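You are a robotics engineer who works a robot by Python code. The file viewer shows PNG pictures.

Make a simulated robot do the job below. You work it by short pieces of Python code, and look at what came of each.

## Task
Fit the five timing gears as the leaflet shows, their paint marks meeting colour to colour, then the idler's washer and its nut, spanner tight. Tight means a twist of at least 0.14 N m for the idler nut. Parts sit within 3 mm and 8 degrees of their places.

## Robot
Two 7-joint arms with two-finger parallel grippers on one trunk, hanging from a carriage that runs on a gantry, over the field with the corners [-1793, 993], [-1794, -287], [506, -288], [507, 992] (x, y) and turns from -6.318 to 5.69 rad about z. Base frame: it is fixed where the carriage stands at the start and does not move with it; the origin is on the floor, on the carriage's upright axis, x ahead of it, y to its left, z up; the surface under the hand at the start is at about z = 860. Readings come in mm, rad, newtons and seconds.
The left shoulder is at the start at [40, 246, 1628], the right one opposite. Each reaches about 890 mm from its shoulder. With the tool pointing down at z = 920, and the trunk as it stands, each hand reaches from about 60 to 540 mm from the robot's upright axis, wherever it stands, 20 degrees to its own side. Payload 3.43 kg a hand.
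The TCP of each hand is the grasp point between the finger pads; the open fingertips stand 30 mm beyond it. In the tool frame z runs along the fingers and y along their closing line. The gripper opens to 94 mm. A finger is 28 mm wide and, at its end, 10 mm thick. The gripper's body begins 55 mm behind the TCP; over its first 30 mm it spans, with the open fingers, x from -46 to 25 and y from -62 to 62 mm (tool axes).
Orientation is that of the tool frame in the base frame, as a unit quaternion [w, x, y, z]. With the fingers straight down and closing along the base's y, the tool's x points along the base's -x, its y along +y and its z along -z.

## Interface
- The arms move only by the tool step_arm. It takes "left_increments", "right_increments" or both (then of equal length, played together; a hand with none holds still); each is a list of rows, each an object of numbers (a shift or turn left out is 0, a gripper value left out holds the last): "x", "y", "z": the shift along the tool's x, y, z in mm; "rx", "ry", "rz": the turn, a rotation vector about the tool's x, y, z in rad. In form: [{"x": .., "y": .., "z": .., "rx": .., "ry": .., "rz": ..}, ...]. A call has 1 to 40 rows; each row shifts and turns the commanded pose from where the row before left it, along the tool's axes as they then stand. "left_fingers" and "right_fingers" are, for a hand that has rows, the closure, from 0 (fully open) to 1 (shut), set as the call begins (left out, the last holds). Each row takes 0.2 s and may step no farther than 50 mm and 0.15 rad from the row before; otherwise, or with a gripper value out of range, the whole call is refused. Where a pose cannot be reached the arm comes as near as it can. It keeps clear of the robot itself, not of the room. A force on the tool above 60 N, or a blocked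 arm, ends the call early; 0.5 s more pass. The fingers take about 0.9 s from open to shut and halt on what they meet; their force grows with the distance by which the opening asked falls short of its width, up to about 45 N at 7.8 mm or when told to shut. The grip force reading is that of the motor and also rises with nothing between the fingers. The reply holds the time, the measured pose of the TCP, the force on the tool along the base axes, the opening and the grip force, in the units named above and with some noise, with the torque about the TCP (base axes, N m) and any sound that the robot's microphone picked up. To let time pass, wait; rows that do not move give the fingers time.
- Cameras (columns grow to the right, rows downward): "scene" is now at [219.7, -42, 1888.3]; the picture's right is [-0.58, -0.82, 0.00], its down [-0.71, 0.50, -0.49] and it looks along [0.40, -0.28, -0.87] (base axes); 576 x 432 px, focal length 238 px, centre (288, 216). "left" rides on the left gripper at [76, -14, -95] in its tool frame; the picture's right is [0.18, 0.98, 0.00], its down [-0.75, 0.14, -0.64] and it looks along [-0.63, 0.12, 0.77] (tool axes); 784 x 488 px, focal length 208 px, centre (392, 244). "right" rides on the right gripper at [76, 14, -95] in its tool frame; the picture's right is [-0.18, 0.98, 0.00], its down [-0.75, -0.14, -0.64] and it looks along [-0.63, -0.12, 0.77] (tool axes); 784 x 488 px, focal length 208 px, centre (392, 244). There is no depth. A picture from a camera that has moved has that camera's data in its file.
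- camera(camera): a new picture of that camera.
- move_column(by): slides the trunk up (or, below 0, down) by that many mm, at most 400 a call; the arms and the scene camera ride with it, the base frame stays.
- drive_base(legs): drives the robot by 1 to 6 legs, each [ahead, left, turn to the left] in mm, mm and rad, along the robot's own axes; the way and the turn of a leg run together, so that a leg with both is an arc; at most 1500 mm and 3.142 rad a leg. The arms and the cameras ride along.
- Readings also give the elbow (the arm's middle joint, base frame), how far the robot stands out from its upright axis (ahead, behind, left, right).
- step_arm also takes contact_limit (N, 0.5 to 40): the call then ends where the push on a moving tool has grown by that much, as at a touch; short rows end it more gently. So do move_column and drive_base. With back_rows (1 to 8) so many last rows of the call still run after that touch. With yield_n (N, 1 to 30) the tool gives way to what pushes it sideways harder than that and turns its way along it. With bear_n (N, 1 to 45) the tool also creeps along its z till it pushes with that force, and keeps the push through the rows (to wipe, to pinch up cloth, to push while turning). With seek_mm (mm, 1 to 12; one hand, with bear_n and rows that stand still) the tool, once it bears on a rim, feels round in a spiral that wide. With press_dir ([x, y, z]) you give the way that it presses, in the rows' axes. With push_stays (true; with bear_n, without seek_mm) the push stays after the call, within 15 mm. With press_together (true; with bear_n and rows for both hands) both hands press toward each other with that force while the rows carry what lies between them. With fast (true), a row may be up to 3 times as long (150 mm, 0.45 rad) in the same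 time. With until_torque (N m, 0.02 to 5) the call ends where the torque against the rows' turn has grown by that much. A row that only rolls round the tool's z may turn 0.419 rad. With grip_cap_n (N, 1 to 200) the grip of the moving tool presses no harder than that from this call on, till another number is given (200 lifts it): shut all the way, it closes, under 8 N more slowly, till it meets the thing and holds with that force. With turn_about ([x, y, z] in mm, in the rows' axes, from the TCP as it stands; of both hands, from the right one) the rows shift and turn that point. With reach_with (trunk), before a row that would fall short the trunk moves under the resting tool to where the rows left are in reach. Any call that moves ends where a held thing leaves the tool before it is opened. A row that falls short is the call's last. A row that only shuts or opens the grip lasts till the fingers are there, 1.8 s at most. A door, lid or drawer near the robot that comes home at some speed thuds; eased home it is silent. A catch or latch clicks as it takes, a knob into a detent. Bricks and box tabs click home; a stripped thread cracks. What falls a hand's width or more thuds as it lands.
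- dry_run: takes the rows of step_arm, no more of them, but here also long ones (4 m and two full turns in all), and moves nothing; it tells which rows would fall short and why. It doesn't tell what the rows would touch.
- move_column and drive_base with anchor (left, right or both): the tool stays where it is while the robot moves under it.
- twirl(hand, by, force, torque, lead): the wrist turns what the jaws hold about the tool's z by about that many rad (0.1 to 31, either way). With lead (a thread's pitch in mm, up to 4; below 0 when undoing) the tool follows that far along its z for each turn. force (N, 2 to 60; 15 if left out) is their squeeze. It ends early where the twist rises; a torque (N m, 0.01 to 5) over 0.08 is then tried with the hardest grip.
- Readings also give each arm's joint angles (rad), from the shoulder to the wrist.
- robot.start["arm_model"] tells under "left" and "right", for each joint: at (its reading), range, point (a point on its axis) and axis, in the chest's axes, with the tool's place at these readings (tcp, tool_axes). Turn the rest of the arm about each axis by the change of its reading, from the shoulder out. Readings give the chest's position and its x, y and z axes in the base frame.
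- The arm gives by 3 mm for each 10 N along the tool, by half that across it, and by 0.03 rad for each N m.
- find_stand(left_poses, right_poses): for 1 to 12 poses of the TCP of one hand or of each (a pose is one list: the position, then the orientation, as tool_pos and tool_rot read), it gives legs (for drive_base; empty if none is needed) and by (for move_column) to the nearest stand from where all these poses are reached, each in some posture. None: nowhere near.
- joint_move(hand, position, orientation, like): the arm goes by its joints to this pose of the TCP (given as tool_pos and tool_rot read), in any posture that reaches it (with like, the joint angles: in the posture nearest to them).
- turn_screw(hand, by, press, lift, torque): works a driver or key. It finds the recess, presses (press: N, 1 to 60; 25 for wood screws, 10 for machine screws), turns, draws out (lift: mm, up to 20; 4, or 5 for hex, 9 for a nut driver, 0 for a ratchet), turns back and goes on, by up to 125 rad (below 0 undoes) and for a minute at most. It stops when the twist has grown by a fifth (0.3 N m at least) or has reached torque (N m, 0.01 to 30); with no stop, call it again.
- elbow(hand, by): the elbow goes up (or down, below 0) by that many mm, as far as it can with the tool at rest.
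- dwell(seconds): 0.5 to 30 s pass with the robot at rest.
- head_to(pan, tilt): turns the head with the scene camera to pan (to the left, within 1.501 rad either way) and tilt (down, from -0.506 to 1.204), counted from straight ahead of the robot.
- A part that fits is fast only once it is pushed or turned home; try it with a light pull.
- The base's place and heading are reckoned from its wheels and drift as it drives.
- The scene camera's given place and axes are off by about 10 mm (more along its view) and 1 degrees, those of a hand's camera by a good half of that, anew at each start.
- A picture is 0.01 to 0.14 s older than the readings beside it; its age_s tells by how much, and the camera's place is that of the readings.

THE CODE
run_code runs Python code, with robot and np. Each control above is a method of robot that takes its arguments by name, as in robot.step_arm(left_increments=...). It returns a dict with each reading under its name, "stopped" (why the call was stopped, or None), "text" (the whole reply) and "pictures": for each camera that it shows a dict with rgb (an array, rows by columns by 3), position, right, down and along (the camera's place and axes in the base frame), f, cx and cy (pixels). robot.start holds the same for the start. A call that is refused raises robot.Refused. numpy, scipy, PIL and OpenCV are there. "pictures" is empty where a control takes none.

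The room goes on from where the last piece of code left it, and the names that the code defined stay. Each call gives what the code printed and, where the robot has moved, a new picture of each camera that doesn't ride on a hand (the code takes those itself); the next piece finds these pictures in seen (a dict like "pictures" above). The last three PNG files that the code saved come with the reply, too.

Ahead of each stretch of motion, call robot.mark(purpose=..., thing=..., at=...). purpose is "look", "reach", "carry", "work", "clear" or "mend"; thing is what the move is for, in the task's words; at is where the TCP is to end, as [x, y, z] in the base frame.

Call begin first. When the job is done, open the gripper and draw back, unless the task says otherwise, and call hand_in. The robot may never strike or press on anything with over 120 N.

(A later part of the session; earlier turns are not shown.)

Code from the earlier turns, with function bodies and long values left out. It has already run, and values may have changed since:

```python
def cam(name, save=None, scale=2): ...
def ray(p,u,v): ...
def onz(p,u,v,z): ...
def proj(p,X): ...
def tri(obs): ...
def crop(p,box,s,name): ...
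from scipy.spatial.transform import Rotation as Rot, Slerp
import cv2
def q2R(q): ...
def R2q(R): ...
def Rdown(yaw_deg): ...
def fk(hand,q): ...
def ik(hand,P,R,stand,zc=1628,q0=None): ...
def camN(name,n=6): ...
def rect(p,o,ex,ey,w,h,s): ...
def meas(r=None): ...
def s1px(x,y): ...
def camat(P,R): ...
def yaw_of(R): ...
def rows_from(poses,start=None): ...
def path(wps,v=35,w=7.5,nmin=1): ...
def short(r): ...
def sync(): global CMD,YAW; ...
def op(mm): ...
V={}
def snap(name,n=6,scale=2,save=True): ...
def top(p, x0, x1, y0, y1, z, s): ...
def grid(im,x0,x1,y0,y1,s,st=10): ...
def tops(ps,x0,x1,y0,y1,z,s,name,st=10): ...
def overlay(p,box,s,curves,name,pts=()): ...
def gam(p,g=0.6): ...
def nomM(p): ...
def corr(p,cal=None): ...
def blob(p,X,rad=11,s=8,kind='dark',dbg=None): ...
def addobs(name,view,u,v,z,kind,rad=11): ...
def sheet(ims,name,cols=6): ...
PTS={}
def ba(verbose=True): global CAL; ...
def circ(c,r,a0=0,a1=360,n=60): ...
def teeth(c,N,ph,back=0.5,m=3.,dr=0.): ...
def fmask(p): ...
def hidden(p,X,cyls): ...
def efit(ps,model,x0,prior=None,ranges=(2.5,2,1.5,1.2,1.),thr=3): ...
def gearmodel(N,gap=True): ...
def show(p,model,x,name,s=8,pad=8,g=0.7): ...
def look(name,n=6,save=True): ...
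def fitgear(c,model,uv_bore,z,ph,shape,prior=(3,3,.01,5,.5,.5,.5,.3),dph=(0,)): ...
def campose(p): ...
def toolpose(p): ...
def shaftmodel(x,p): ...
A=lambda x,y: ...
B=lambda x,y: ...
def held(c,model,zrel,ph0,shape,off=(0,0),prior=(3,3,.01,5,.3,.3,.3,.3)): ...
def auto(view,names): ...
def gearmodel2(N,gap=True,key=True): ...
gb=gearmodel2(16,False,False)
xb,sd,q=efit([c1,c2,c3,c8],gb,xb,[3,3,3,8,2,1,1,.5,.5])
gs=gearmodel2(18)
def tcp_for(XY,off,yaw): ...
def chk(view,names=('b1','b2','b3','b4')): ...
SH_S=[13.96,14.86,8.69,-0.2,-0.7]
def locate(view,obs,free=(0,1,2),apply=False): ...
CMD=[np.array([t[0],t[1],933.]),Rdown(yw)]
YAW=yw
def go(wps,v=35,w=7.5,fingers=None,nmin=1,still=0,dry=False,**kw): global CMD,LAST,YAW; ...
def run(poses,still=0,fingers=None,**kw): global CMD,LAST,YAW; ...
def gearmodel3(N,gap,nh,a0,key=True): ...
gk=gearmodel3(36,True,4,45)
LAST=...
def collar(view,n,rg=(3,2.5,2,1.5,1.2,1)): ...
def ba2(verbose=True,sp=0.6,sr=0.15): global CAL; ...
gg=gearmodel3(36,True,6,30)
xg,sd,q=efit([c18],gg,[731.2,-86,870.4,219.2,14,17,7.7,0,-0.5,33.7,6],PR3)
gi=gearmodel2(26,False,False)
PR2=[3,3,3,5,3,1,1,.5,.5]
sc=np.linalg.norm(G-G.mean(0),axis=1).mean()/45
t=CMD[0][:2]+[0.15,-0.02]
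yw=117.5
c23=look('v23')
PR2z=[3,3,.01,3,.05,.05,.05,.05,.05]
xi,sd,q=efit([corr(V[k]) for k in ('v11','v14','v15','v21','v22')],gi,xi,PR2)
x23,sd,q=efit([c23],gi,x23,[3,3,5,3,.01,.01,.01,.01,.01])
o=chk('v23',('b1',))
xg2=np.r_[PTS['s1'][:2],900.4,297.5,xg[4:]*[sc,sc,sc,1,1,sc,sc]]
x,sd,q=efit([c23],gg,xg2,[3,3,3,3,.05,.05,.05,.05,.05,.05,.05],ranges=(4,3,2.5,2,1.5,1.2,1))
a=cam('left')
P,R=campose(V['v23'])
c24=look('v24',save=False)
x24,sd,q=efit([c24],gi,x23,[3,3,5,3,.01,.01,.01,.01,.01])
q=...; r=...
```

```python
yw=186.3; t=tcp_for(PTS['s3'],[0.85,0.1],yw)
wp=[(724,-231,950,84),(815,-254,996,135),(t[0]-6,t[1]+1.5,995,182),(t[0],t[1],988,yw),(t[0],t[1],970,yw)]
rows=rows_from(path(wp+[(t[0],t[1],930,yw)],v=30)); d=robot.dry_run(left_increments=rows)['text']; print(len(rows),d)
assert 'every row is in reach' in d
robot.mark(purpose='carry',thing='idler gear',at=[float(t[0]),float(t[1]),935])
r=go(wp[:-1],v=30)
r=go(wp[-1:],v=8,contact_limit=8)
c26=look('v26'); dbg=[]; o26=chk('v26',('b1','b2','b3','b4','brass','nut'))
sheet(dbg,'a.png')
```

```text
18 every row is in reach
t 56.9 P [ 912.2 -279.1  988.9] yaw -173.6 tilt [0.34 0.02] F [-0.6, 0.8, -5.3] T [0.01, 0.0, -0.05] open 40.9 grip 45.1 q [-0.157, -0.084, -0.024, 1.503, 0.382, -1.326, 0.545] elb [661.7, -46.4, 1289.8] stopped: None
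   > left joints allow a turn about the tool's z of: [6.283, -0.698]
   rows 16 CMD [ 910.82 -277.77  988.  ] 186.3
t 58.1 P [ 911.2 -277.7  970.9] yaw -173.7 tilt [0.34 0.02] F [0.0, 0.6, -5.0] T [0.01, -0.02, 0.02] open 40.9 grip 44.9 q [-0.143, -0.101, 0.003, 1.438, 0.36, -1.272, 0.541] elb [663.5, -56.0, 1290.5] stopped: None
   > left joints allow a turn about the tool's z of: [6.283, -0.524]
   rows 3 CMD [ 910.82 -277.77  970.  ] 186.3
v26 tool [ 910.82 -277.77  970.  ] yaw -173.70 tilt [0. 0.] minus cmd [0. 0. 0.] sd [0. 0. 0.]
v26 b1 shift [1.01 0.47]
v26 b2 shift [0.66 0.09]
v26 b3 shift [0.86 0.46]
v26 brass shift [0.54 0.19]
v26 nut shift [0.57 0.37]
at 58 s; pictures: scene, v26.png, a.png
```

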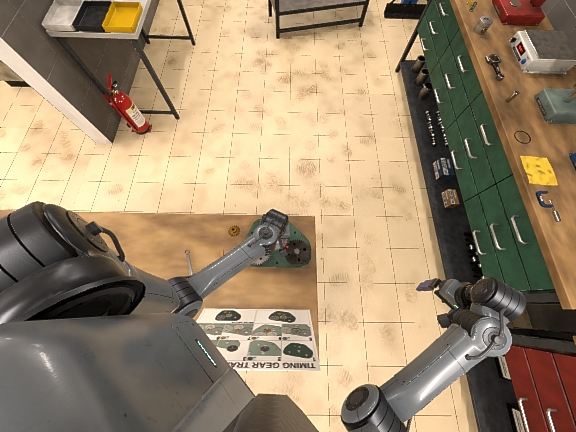

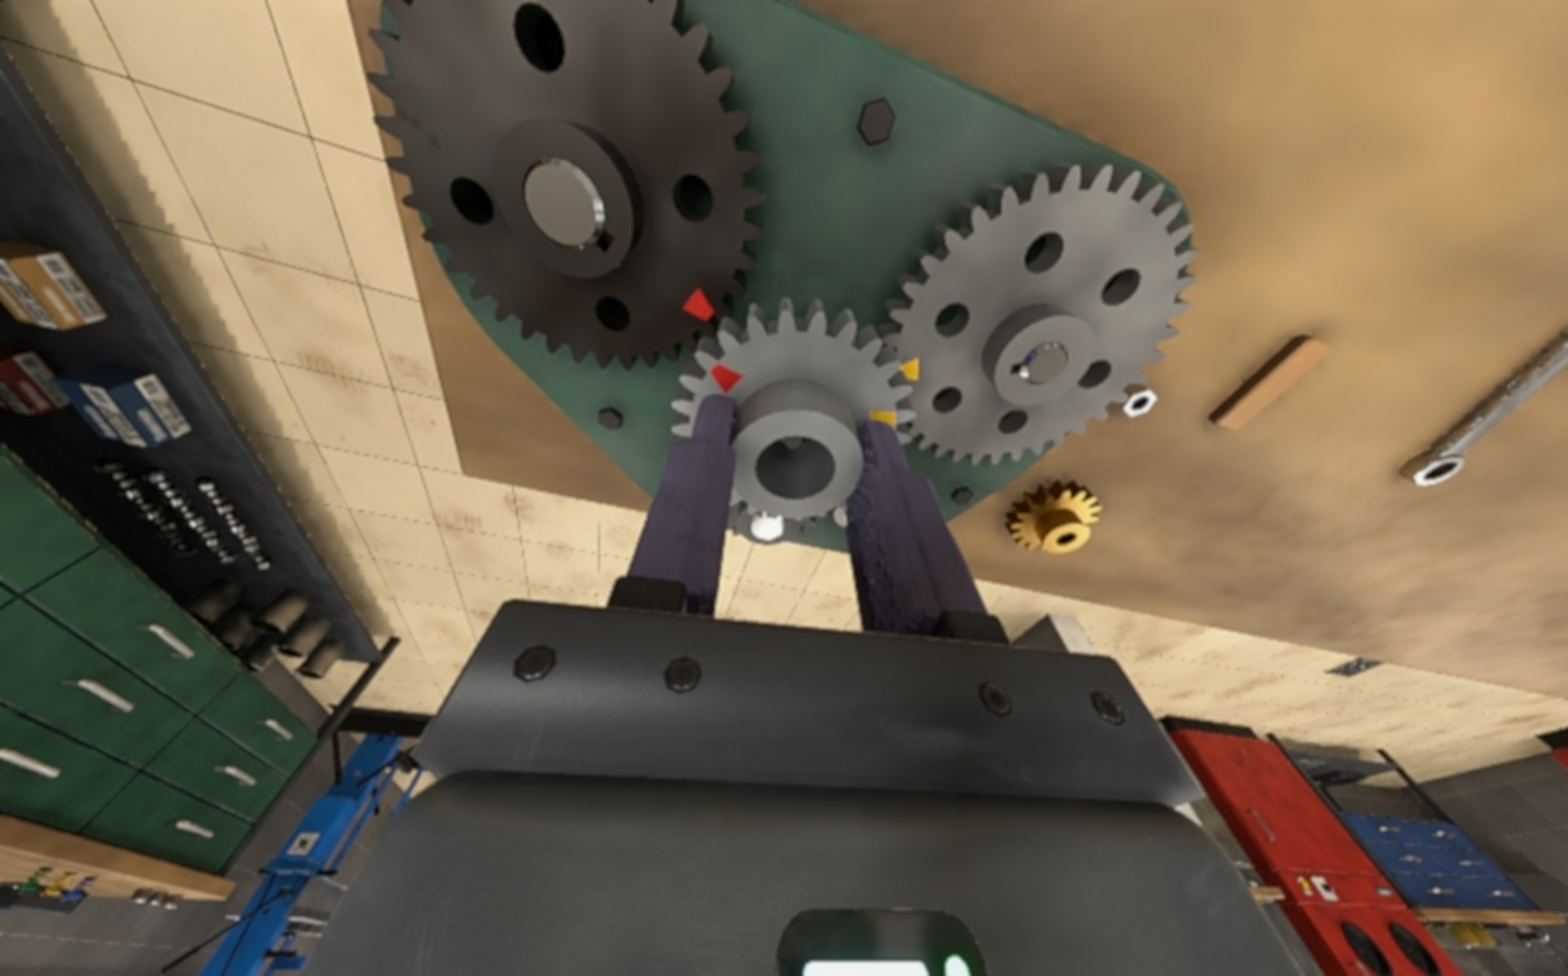

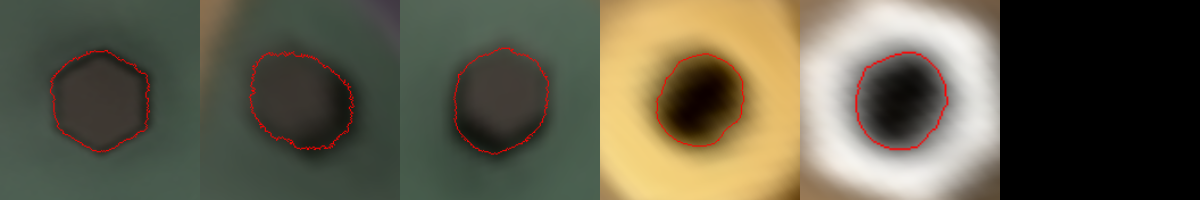

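```python
locate('v26',o26,(0,1,2,3,4,5))
V['v26']['pose']=locate('v26',o26,(0,1,2,5)); c26=corr(V['v26'])
FIX2=[3,3,5,3,.01,.01,.01,.01,.01]; FIX3=[3,3,3,3,.05,.05,.05,.05,.05,.05,.05]
xh=held(c26,gi,34.2,180.4,xi[4:],(0.85,0.1),prior=FIX2); print(xh[:4],'minus stud',xh[:2]-PTS['s3'][:2])
EXTRA=[(xh[0],xh[1],xh[2]-10,xh[2],43)]
xg3,sd,q=efit([c26],gg,xg2,FIX3); print('grey',xg3,q,xg3[:2]-PTS['s1'][:2])
xk2=np.r_[PTS['s2'][:2],900.4,62,14,19,10.8,0.25,-0.3,34.55,6]
xk3,sd,q=efit([c26],gk,xk2,FIX3); print('black',xk3,q,xk3[:2]-PTS['s2'][:2])
EXTRA=[]
xs3,sd,q=efit([corr(V[k]) for k in ('v15','v17')],gs,np.r_[PTS['s4'][:2],900.4,186.5,SH_S],PR2); print('small',xs3,q,xs3[:2]-PTS['s4'][:2])
for n,x,rp,k in (('s4',xs3,27,0),('s1',xg3,54,8),('s2',xk3,54,-9)):
    d=PTS['s3']-PTS[n]; a=np.degrees(np.arctan2(d[1],d[0])); e=(x[3]-a+180)%360-180
    print(n,'gap off line',round(e,2),'idler green should be',round((a+180-e*rp/39-k*360/26)%360,2))
```

```text
shift {0: np.float64(-1.48), 1: np.float64(-0.45), 2: np.float64(0.05), 3: np.float64(0.01), 4: np.float64(-0.33), 5: np.float64(-0.07)} rms px 0.09
shift {0: np.float64(-0.94), 1: np.float64(-0.5), 2: np.float64(0.23), 5: np.float64(-0.05)} rms px 0.13
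held at [ 1.03  0.09 33.89] phase -179.49 [19.99 21.07 12.26  0.03 -0.19] (266, 0.1609746661359599)
[ 908.84 -278.29  936.34    6.75] minus stud [-1.12 -0.52]
grey [ 866.95 -195.55  901.04  297.72   14.13   17.08    7.77    0.12   -0.25   33.57    5.88] (610, 0.21600477830571782) [-0.12 -0.44]
black [ 866.18 -360.03  900.97   62.22   14.01   19.04   10.76    0.3    -0.33   34.6     5.94] (498, 0.2110073357210093) [ 0.03 -0.13]
small [ 975.45 -270.31  900.53  186.19   14.03   14.92    8.86   -0.23   -0.63] (348, 0.21074959192763804) [-0.27 -0.37]
s4 gap off line -0.59 idler green should be 7.19
s1 gap off line 0.29 idler green should be 6.26
s2 gap off line 0.3 idler green should be 6.12
at 58 s; pictures: none, as the robot has not moved
```

```python
t=CMD[0][:2]+[1.15,0.38]; yw=186.1
robot.mark(purpose='carry',thing='idler gear',at=[float(t[0]),float(t[1]),934.5])
r=go([(t[0],t[1],967.5,yw),(t[0],t[1],931.5,yw)],v=3.5,contact_limit=15,still=2)
c27=look('v27'); o=chk('v27',('b1','b2','b3','brass')); V['v27']['pose']=locate('v27',o,(0,1,2,5)); c27=corr(V['v27']); print(c27['TP'])
xh=held(c27,gi,34,180.4,xi[4:],(0.95,0.1),prior=FIX2); print(xh[:4])
crop(gam(c27,0.7),(290,120,510,290),6,'a.png')
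```

```text
t 61.1 P [ 912.  -278.7  934.9] yaw -173.5 tilt [-0.01  0.23] F [-3.3, 0.5, 3.1] T [0.11, 0.0, 0.01] open 40.9 grip 44.8 q [-0.089, -0.124, 0.063, 1.283, 0.311, -1.168, 0.545] elb [670.2, -70.1, 1287.1] stopped: None
   > left joints allow a turn about the tool's z of: [6.283, -0.349]
   rows 14 CMD [ 911.97 -277.39  931.5 ] 186.1
v27 tool [ 911.97 -277.39  931.5 ] yaw -173.90 tilt [0. 0.] minus cmd [0. 0. 0.] sd [0. 0. 0.]
v27 b1 shift [1.12 0.29]
v27 b2 shift [-1.49 -2.74]
v27 b3 shift [-1.57  1.22]
v27 brass shift [-1.61 -4.8 ]
shift {0: np.float64(-0.82), 1: np.float64(-0.49), 2: np.float64(2.93), 5: np.float64(0.19)} rms px 0.2
[ 911.14 -277.88  934.43]
held at [ 1.45 -0.03 33.2 ] phase -179.51 [19.99 21.07 12.26  0.03 -0.19] (265, 0.17367367289966057)
[ 909.71 -278.07  901.23    6.78]
at 61 s; pictures: scene, v27.png, a.png
```

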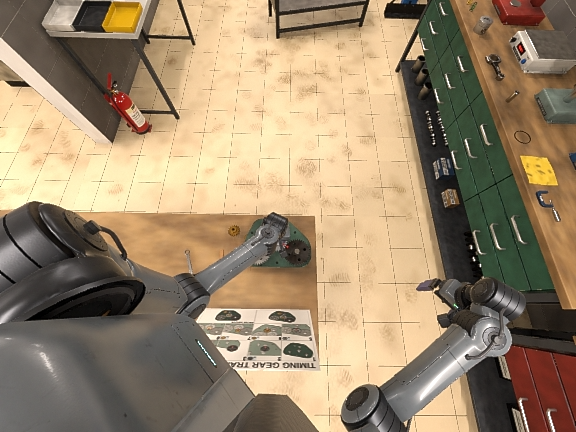

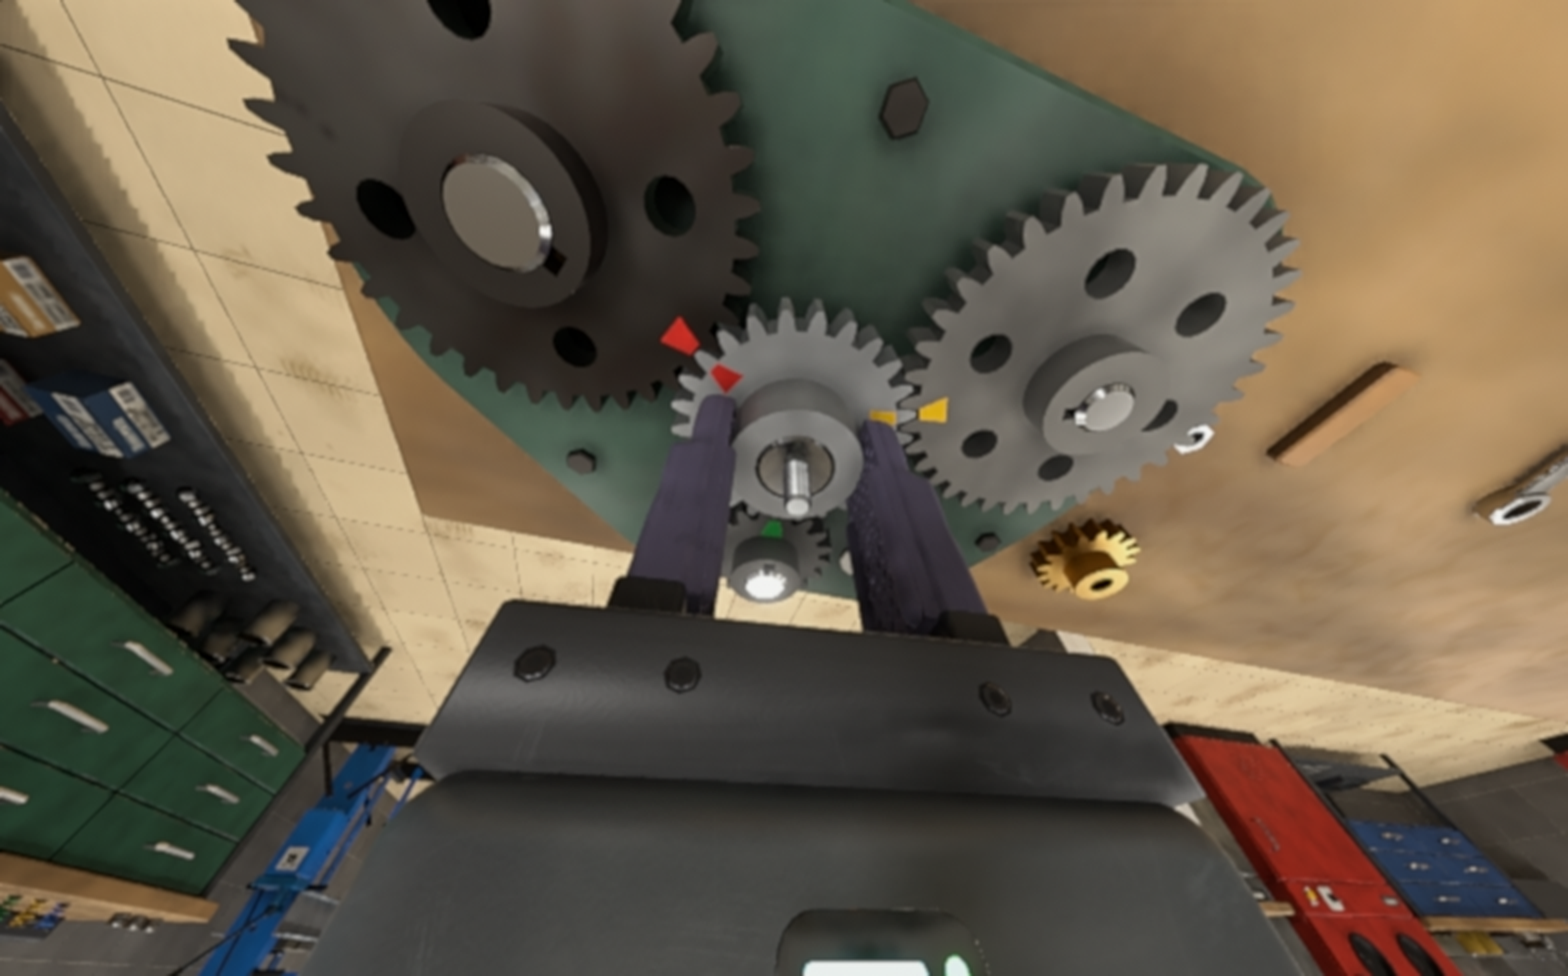

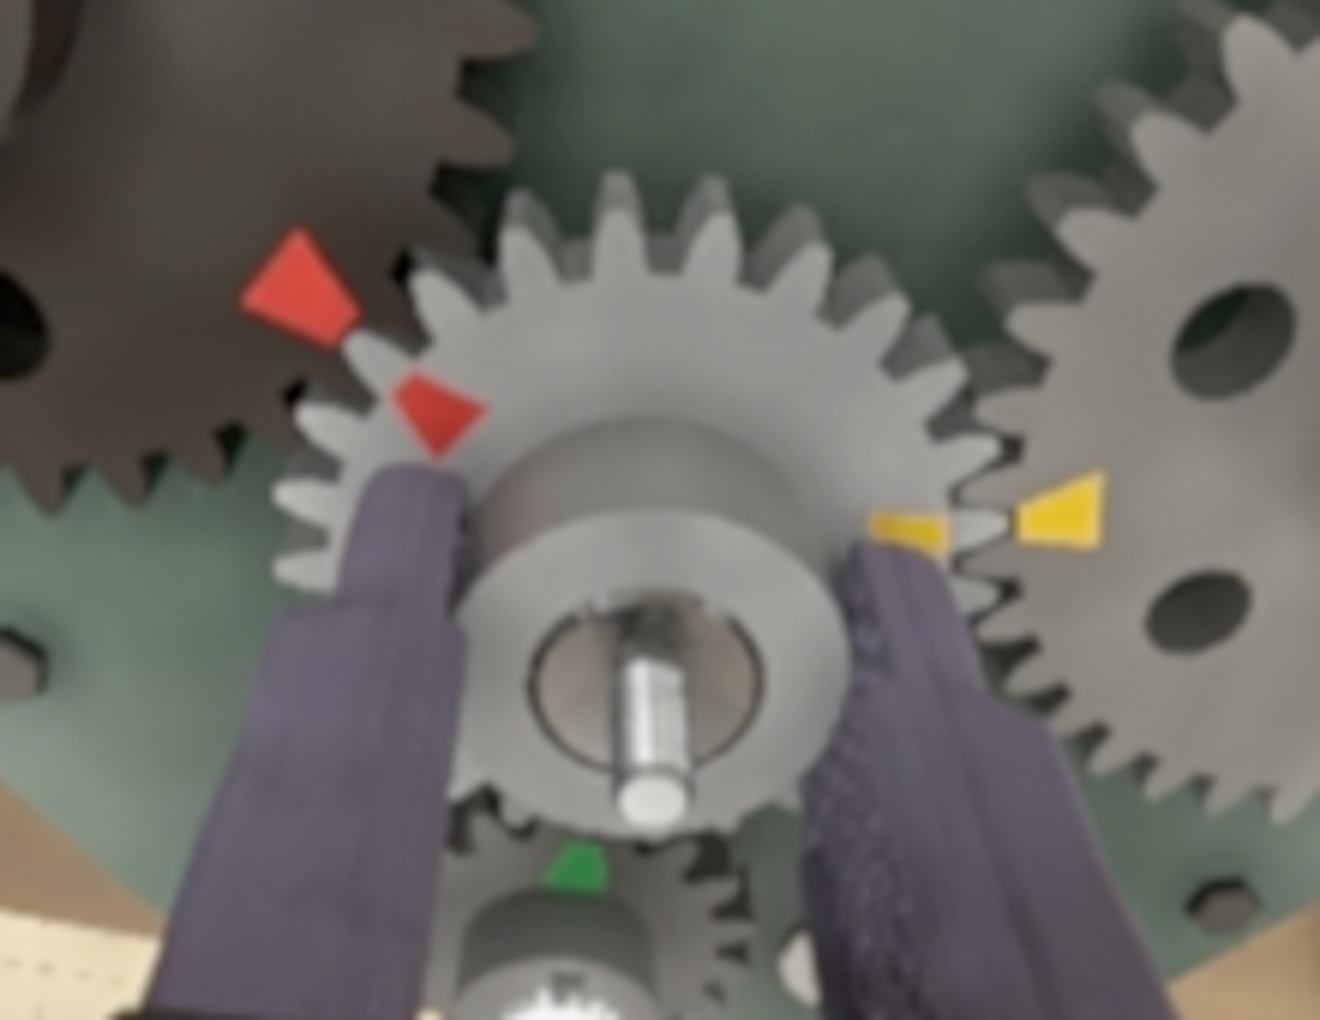

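```python
robot.mark(purpose='clear',thing='idler gear',at=[float(t[0]),float(t[1]),934.5])
r=go([(t[0]-0.4,t[1],934.3,yw)],fingers=op(54),still=1)
assert r['left_opening']>48
xb,sd,q=efit([corr(V[k]) for k in ('v1','v2','v3','v8','v21')],gb,np.r_[PTS['brass'][:2],870.2,xb[3:]],PR2); print(xb,q)
robot.mark(purpose='reach',thing='brass gear',at=[float(xb[0]),float(xb[1]),903])
go([(913,-274,970,185),(940,-185,988,168),(xb[0]-2,xb[1]-8,960,153),(xb[0],xb[1],928,152)])
c28=look('v28')
x28,sd,q=efit([c28],gb,xb,[3,3,1,3,.01,.01,.01,.01,.01]); print(x28,q)
show(c28,gb,x28,'a.png',6)
if q[0]>200 and q[1]<0.22 and np.hypot(*(x28[:2]-xb[:2]))<2.5:
    r=go([(x28[0],x28[1],902.7,152)],v=10,contact_limit=8,fingers=op(42))
    c29=look('v29')
    x29,sd,q=efit([c29],gb,x28,[3,3,1,3,.01,.01,.01,.01,.01]); print(x29,q)
    show(c29,gb,x29,'a.png',6)
```

```text
t 62.0 P [ 912.4 -278.9  934.9] yaw -173.5 tilt [-0.01  0.11] F [-0.2, -1.0, 0.0] T [0.01, 0.05, -0.02] open 54.3 grip 0.0 q [-0.089, -0.124, 0.063, 1.283, 0.312, -1.168, 0.545] elb [670.2, -70.1, 1287.1] stopped: None
   > left joints allow a turn about the tool's z of: [6.283, -0.349]
   rows 2 CMD [ 911.57 -277.39  934.3 ] 186.1
[964.98 -83.   869.92  23.97  14.07  13.13   5.36  -0.45  -1.07] (1371, 0.2100326255544084)
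t 64.2 P [965.2 -82.5 928.7] yaw 152.3 tilt [0.03 0.11] F [0.1, 0.6, 0.5] T [-0.01, -0.01, 0.01] open 54.3 grip 0.0 q [-0.244, -0.037, 0.538, 1.386, -0.222, -1.147, -0.016] elb [661.3, -3.9, 1291.4] stopped: None
   > left joints allow a turn about the tool's z of: [5.585, -1.047]
   rows 9 CMD [964.98 -83.   928.  ] 152.0
v28 tool [964.98 -83.   928.  ] yaw 152.00 tilt [0. 0.] minus cmd [0. 0. 0.] sd [0. 0. 0.]
[965.01 -82.21 869.86  23.75  14.07  13.13   5.37  -0.45  -1.07] (278, 0.16816009894527154)
t 65.6 P [964.9 -83.7 902.3] yaw 152.3 tilt [0.03 0.11] F [1.1, -0.2, 0.4] T [-0.01, 0.01, -0.01] open 42.1 grip 0.1 q [-0.215, -0.01, 0.517, 1.272, -0.197, -1.072, -0.021] elb [675.1, -3.2, 1293.1] stopped: None
   > left joints allow a turn about the tool's z of: [5.585, -1.222]
   rows 4 CMD [965.01 -82.21 902.7 ] 152.0
v29 tool [965.01 -82.21 902.7 ] yaw 152.00 tilt [0. 0.] minus cmd [0. 0. 0.] sd [0. 0. 0.]
[965.71 -81.72 869.68  23.72  14.07  13.14   5.37  -0.44  -1.07] (223, 0.1755615926547458)
at 66 s; pictures: scene, v28.png, v29.png, a.png
```

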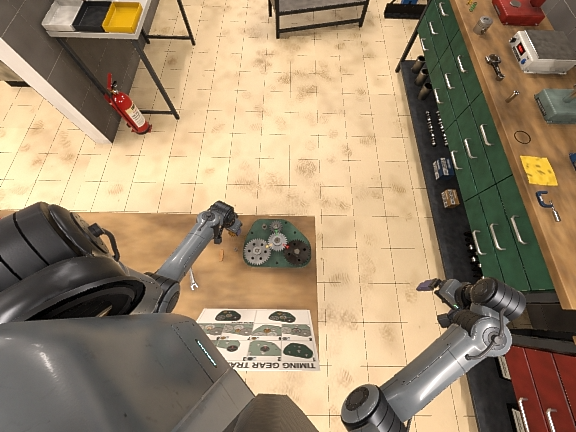

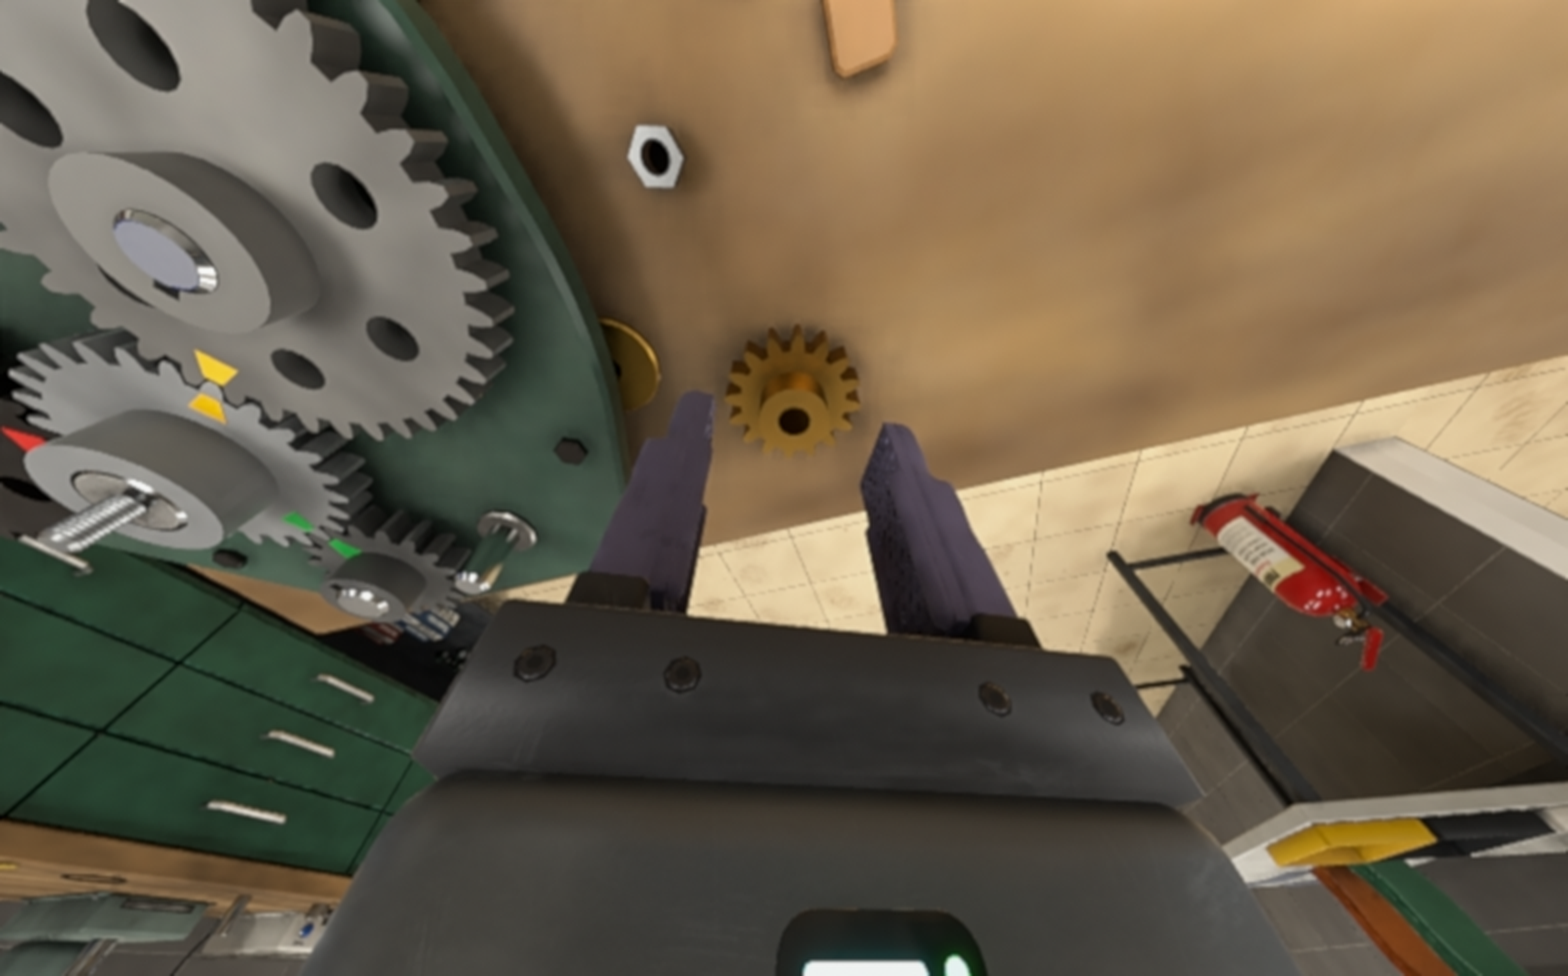

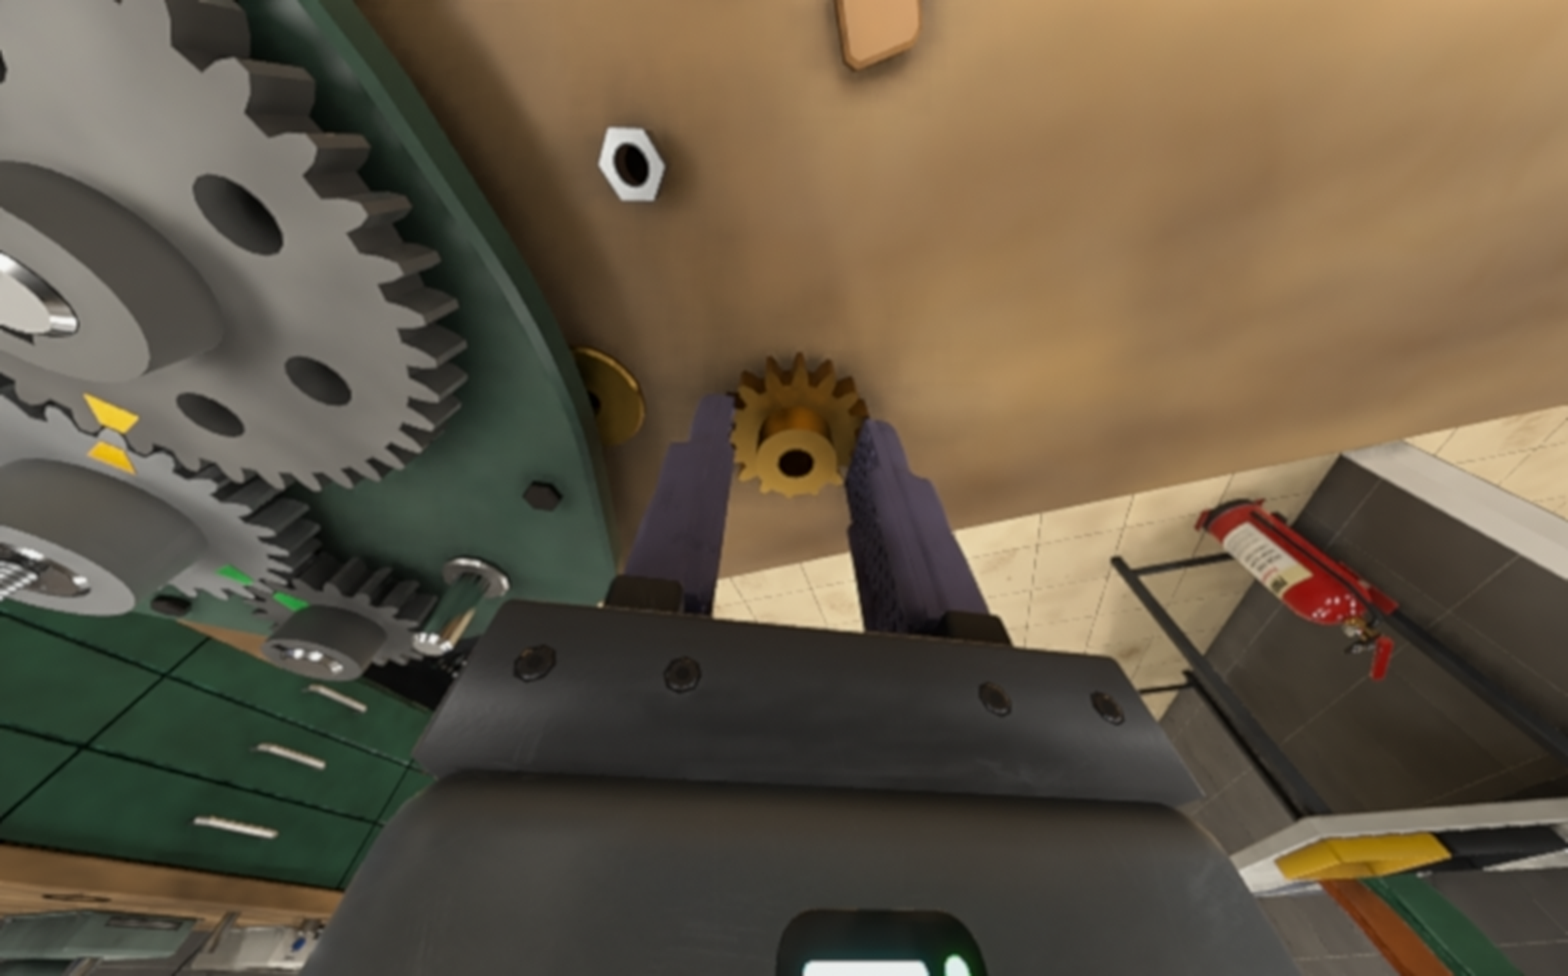

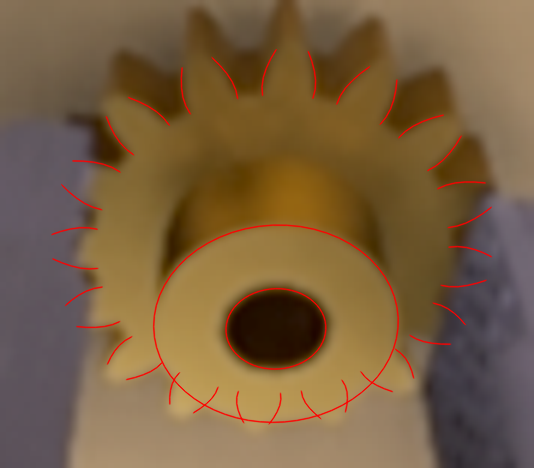

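```python
r=go([(x29[0]-0.1,x29[1],902.7,152)],fingers=1.0)
assert 22<r['left_opening']<27
c30=look('v30',save=False)
x30,sd,q=efit([c30],gb,x29,[3,3,1,3,.01,.01,.01,.01,.01]); off=c30['TR'].T@(x30[:3]-c30['TP']); print(x30,q,off)
phb=x30[3]-152
yw=19.0-phb; t=tcp_for(PTS['s5'],off,yw); print(yw,t)
robot.mark(purpose='carry',thing='brass gear',at=[float(t[0]),float(t[1]),933])
r=go([(966,-85,940,151.5),(974,-170,974,yw+1.5),(t[0],t[1],967,yw)],v=30)
c31=look('v31'); dbg=[]; o31=chk('v31',('b1','b2','b3','nut'))
sheet(dbg,'a.png')
```

```text
t 66.9 P [965.2 -82.9 904.8] yaw 152.3 tilt [0.03 0.11] F [-0.7, -0.5, 0.4] T [0.03, -0.05, -0.02] open 24.8 grip 45.1 q [-0.215, -0.009, 0.517, 1.272, -0.197, -1.072, -0.021] elb [675.1, -3.2, 1293.1] stopped: None
   > left joints allow a turn about the tool's z of: [5.585, -1.222]
   rows 1 CMD [965.61 -81.72 902.7 ] 152.0
v30 tool [965.61 -81.72 902.7 ] yaw 152.00 tilt [0. 0.] minus cmd [0. 0. 0.] sd [0. 0. 0.]
[965.08 -81.33 869.64  23.77  14.07  13.14   5.38  -0.43  -1.08] (155, 0.1747097871470789) [ 0.66  0.09 33.06]
147.23352196217792 [ 979.35 -219.52]
t 68.9 P [ 980.9 -221.2  968. ] yaw 147.7 tilt [ 0.11 -0.03] F [1.2, 0.1, -2.0] T [0.0, -0.01, -0.02] open 24.8 grip 45.0 q [-0.108, 0.0, 0.218, 1.396, -0.075, -1.29, 0.084] elb [697.2, -32.4, 1287.4] stopped: None
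   > left joints allow a turn about the tool's z of: [5.585, -1.396]
   rows 8 CMD [ 979.35 -219.52  967.  ] 147.23
v31 tool [ 979.35 -219.52  967.  ] yaw 147.23 tilt [0. 0.] minus cmd [0. 0. 0.] sd [0. 0. 0.]
v31 b2 shift [0.31 1.13]
v31 b3 shift [-0.82  1.36]
at 69 s; pictures: scene, v31.png, a.png
```

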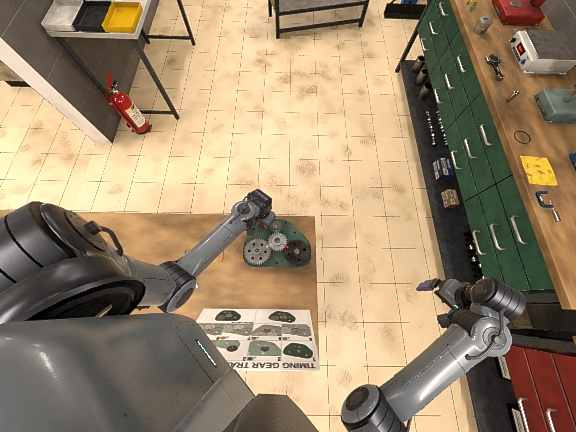

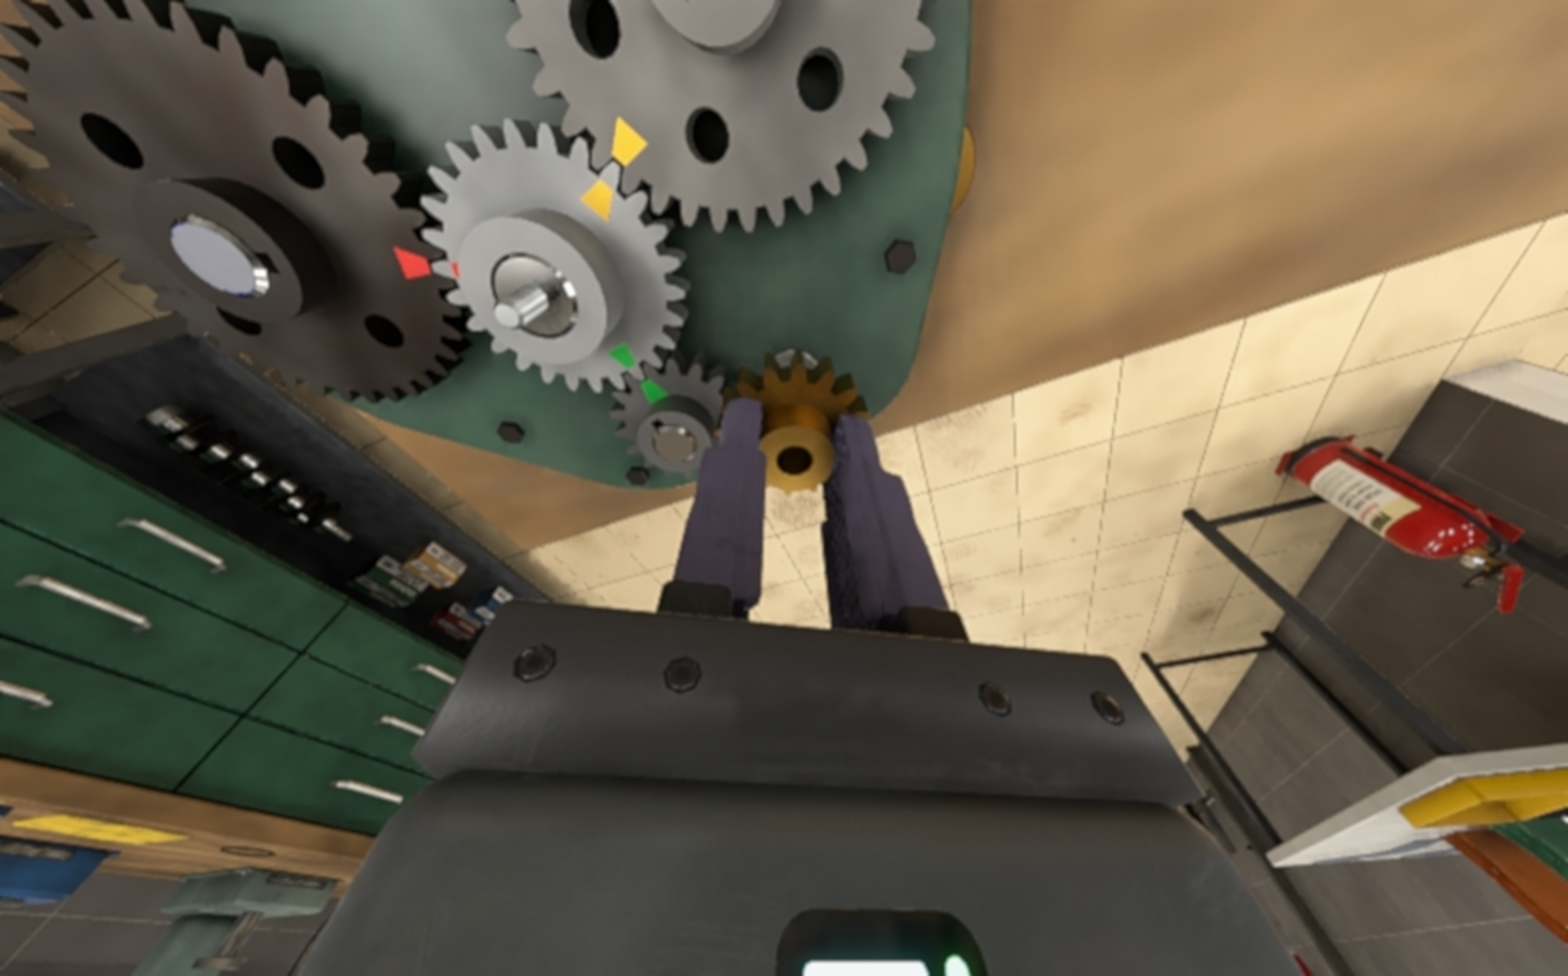

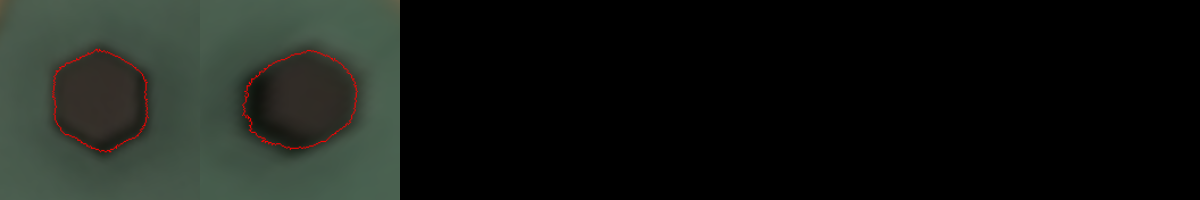

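```python
ZF=900.6
GM=dict(g1=(gg,np.r_[PTS['s1'][:2],ZF,297.6,xg3[4:]],FIX3),g2=(gk,np.r_[PTS['s2'][:2],ZF,62.1,xk3[4:]],FIX3),g3=(gi,np.r_[PTS['s3'][:2],ZF,6.7,xi[4:]],FIX2),g4=(gs,np.r_[PTS['s4'][:2],ZF,186.4,xs3[4:]],FIX2))
for n in GM: PTS[n]=GM[n][1][:3].copy()
def gearobs(view,names,rg=(3,2.5,2,1.5,1.2,1)):
    c=corr(V[view]); o={}
    for n in names:
        m,x0,pr=GM[n]; pr=list(pr); pr[2]=1.
        x,sd,q=efit([c],m,x0,pr,ranges=rg); print(view,n,x[:3]-x0[:3],x[3].round(2),q)
        if q[0]>100 and q[1]<0.25: o[n]=proj(c,x[:3])
    return o
EXTRA=[(t[0],t[1],924,934,28)]
o31.update(gearobs('v31',('g1','g2','g3','g4')))
locate('v31',o31,(0,1,2,3,4,5)); V['v31']['pose']=locate('v31',o31,(0,1,2,5)); c31=corr(V['v31'])
gearobs('v31',('g1','g2','g3','g4')); chk('v31',('b2','b3'))
EXTRA=[]
xh=held(c31,gb,33,phb,xb[4:],off,prior=[3,3,1,3,.01,.01,.01,.01,.01]); print(xh[:4],'minus shaft',xh[:2]-PTS['s5'][:2])
overlay(gam(c31),(340,160,450,255),10,[(circ(PTS['s5']+[0,0,-1],11.5),(0,255,255))]+[(c,(255,0,0)) for c in gb(xh,c31)[0]],'a.png')
```

```text
v31 g1 [0.16 1.43 0.22] 297.53 (265, 0.2332191495893099)
v31 g2 [-0.33  2.77  1.22] 61.97 (510, 0.2579464977064818)
v31 g3 [-0.17  1.42  0.37] 6.4 (404, 0.20712915304668672)
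v31 g4 [-0.92  1.41  0.6 ] 186.2 (217, 0.21048916923421382)
shift {0: np.float64(-0.64), 1: np.float64(-0.72), 2: np.float64(0.41), 3: np.float64(-0.11), 4: np.float64(-0.46), 5: np.float64(0.31)} rms px 0.11
shift {0: np.float64(0.03), 1: np.float64(-0.92), 2: np.float64(0.18), 5: np.float64(0.27)} rms px 0.16
v31 g1 [ 0.07 -0.02  0.39] 297.8 (265, 0.23340516582586676)
v31 g2 [0.36 1.32 1.4 ] 62.24 (514, 0.25804299799834635)
v31 g3 [0.13 0.17 0.54] 6.68 (405, 0.20735775018775504)
v31 g4 [-0.67  0.49  0.81] 186.48 (216, 0.21077152084404333)
v31 b2 shift [0.13 0.09]
v31 b3 shift [-0.12  0.15]
held at [ 0.46  0.14 33.36] phase -128.26 [14.07 13.13  5.37 -0.45 -1.07] (159, 0.1962890971655936)
[ 979.06 -220.07  933.82   19.25] minus shaft [ 0.22 -0.99]
at 69 s; pictures: a.png
```

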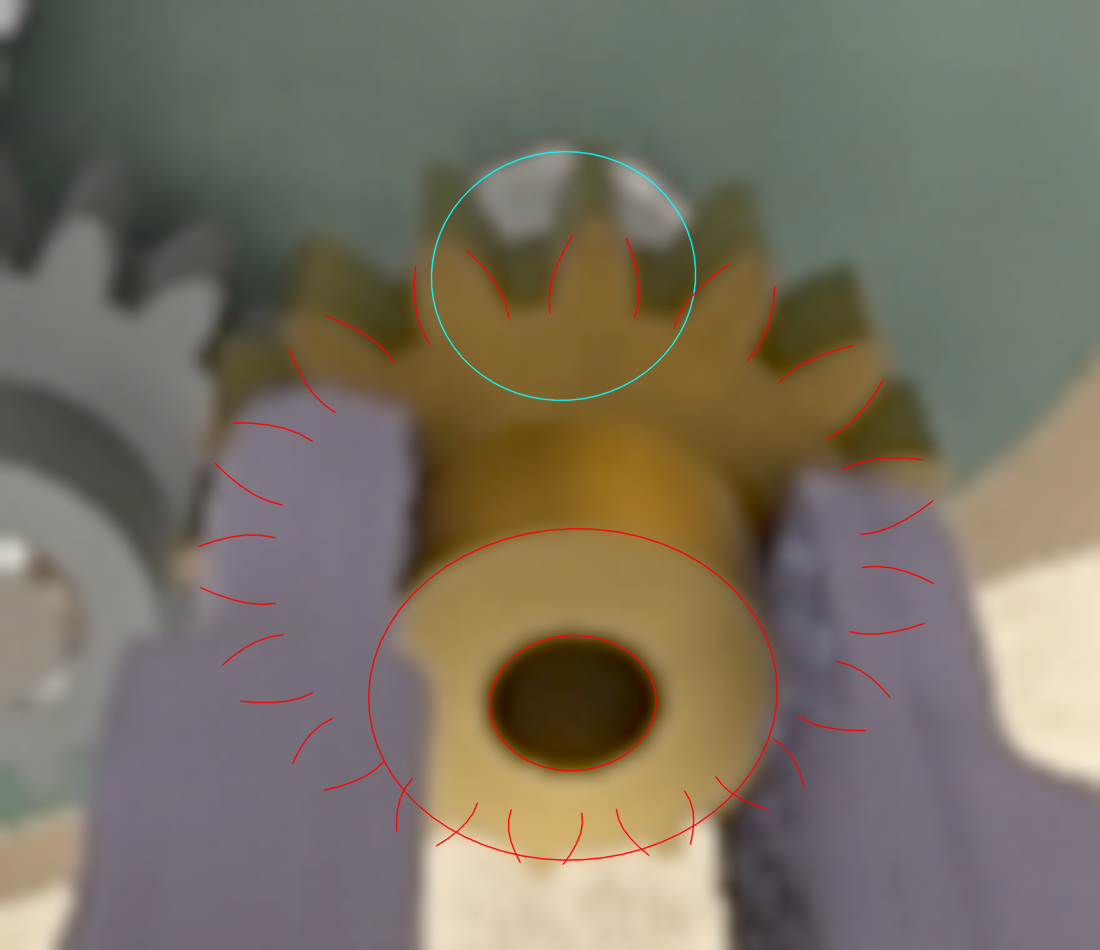

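```python
t=CMD[0][:2]+[-0.15,0.9]; yw=YAW-0.25
robot.mark(purpose='carry',thing='brass gear',at=[float(t[0]),float(t[1]),933.3])
r=go([(t[0],t[1],964.5,yw),(t[0],t[1],930.3,yw)],v=3.5,contact_limit=15,still=2)
c32=look('v32'); o=chk('v32',('b2','b3')); V['v32']['pose']=locate('v32',o,(0,1,2)); c32=corr(V['v32']); print(c32['TP'])
o.update(gearobs('v32',('g1','g3'))); V['v32']['pose']=locate('v32',o,(0,1,2,5)); c32=corr(V['v32'])
xh=held(c32,gb,33,phb,xb[4:],off,prior=[3,3,1,3,.01,.01,.01,.01,.01]); print(xh[:4])
crop(gam(c32,0.7),(260,140,470,280),7,'a.png')
```

```text
t 71.6 P [ 980.7 -219.6  933.8] yaw 147.0 tilt [0.14 0.08] F [-2.1, 0.0, 5.5] T [0.04, 0.04, 0.03] open 24.8 grip 45.2 q [-0.066, 0.016, 0.211, 1.248, -0.073, -1.185, 0.077] elb [712.9, -39.6, 1288.6] stopped: None
   > left joints allow a turn about the tool's z of: [5.585, -1.396]
   rows 13 CMD [ 979.2  -218.62  930.3 ] 146.98
v32 tool [ 979.2  -218.62  930.3 ] yaw 146.98 tilt [0. 0.] minus cmd [0. 0. 0.] sd [0. 0. 0.]
v32 b2 shift [-0.97  0.28]
v32 b3 shift [-1.32  4.19]
shift {0: np.float64(0.13), 1: np.float64(-0.8), 2: np.float64(2.74)} rms px 0.13
[ 979.33 -219.42  933.04]
v32 g1 [-0.   -0.05  0.41] 297.78 (240, 0.23432025617982555)
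v32 g3 [ 0.07 -0.05  0.12] 6.7 (347, 0.19136677487763668)
shift {0: np.float64(0.04), 1: np.float64(-0.01), 2: np.float64(-0.17), 5: np.float64(-0.02)} rms px 0.16
held at [ 0.9 -0.2 32.8] phase -128.74 [14.07 13.13  5.36 -0.45 -1.07] (145, 0.2277796948454682)
[ 978.51 -219.1   900.08   18.22]
at 72 s; pictures: scene, v32.png, a.png
```

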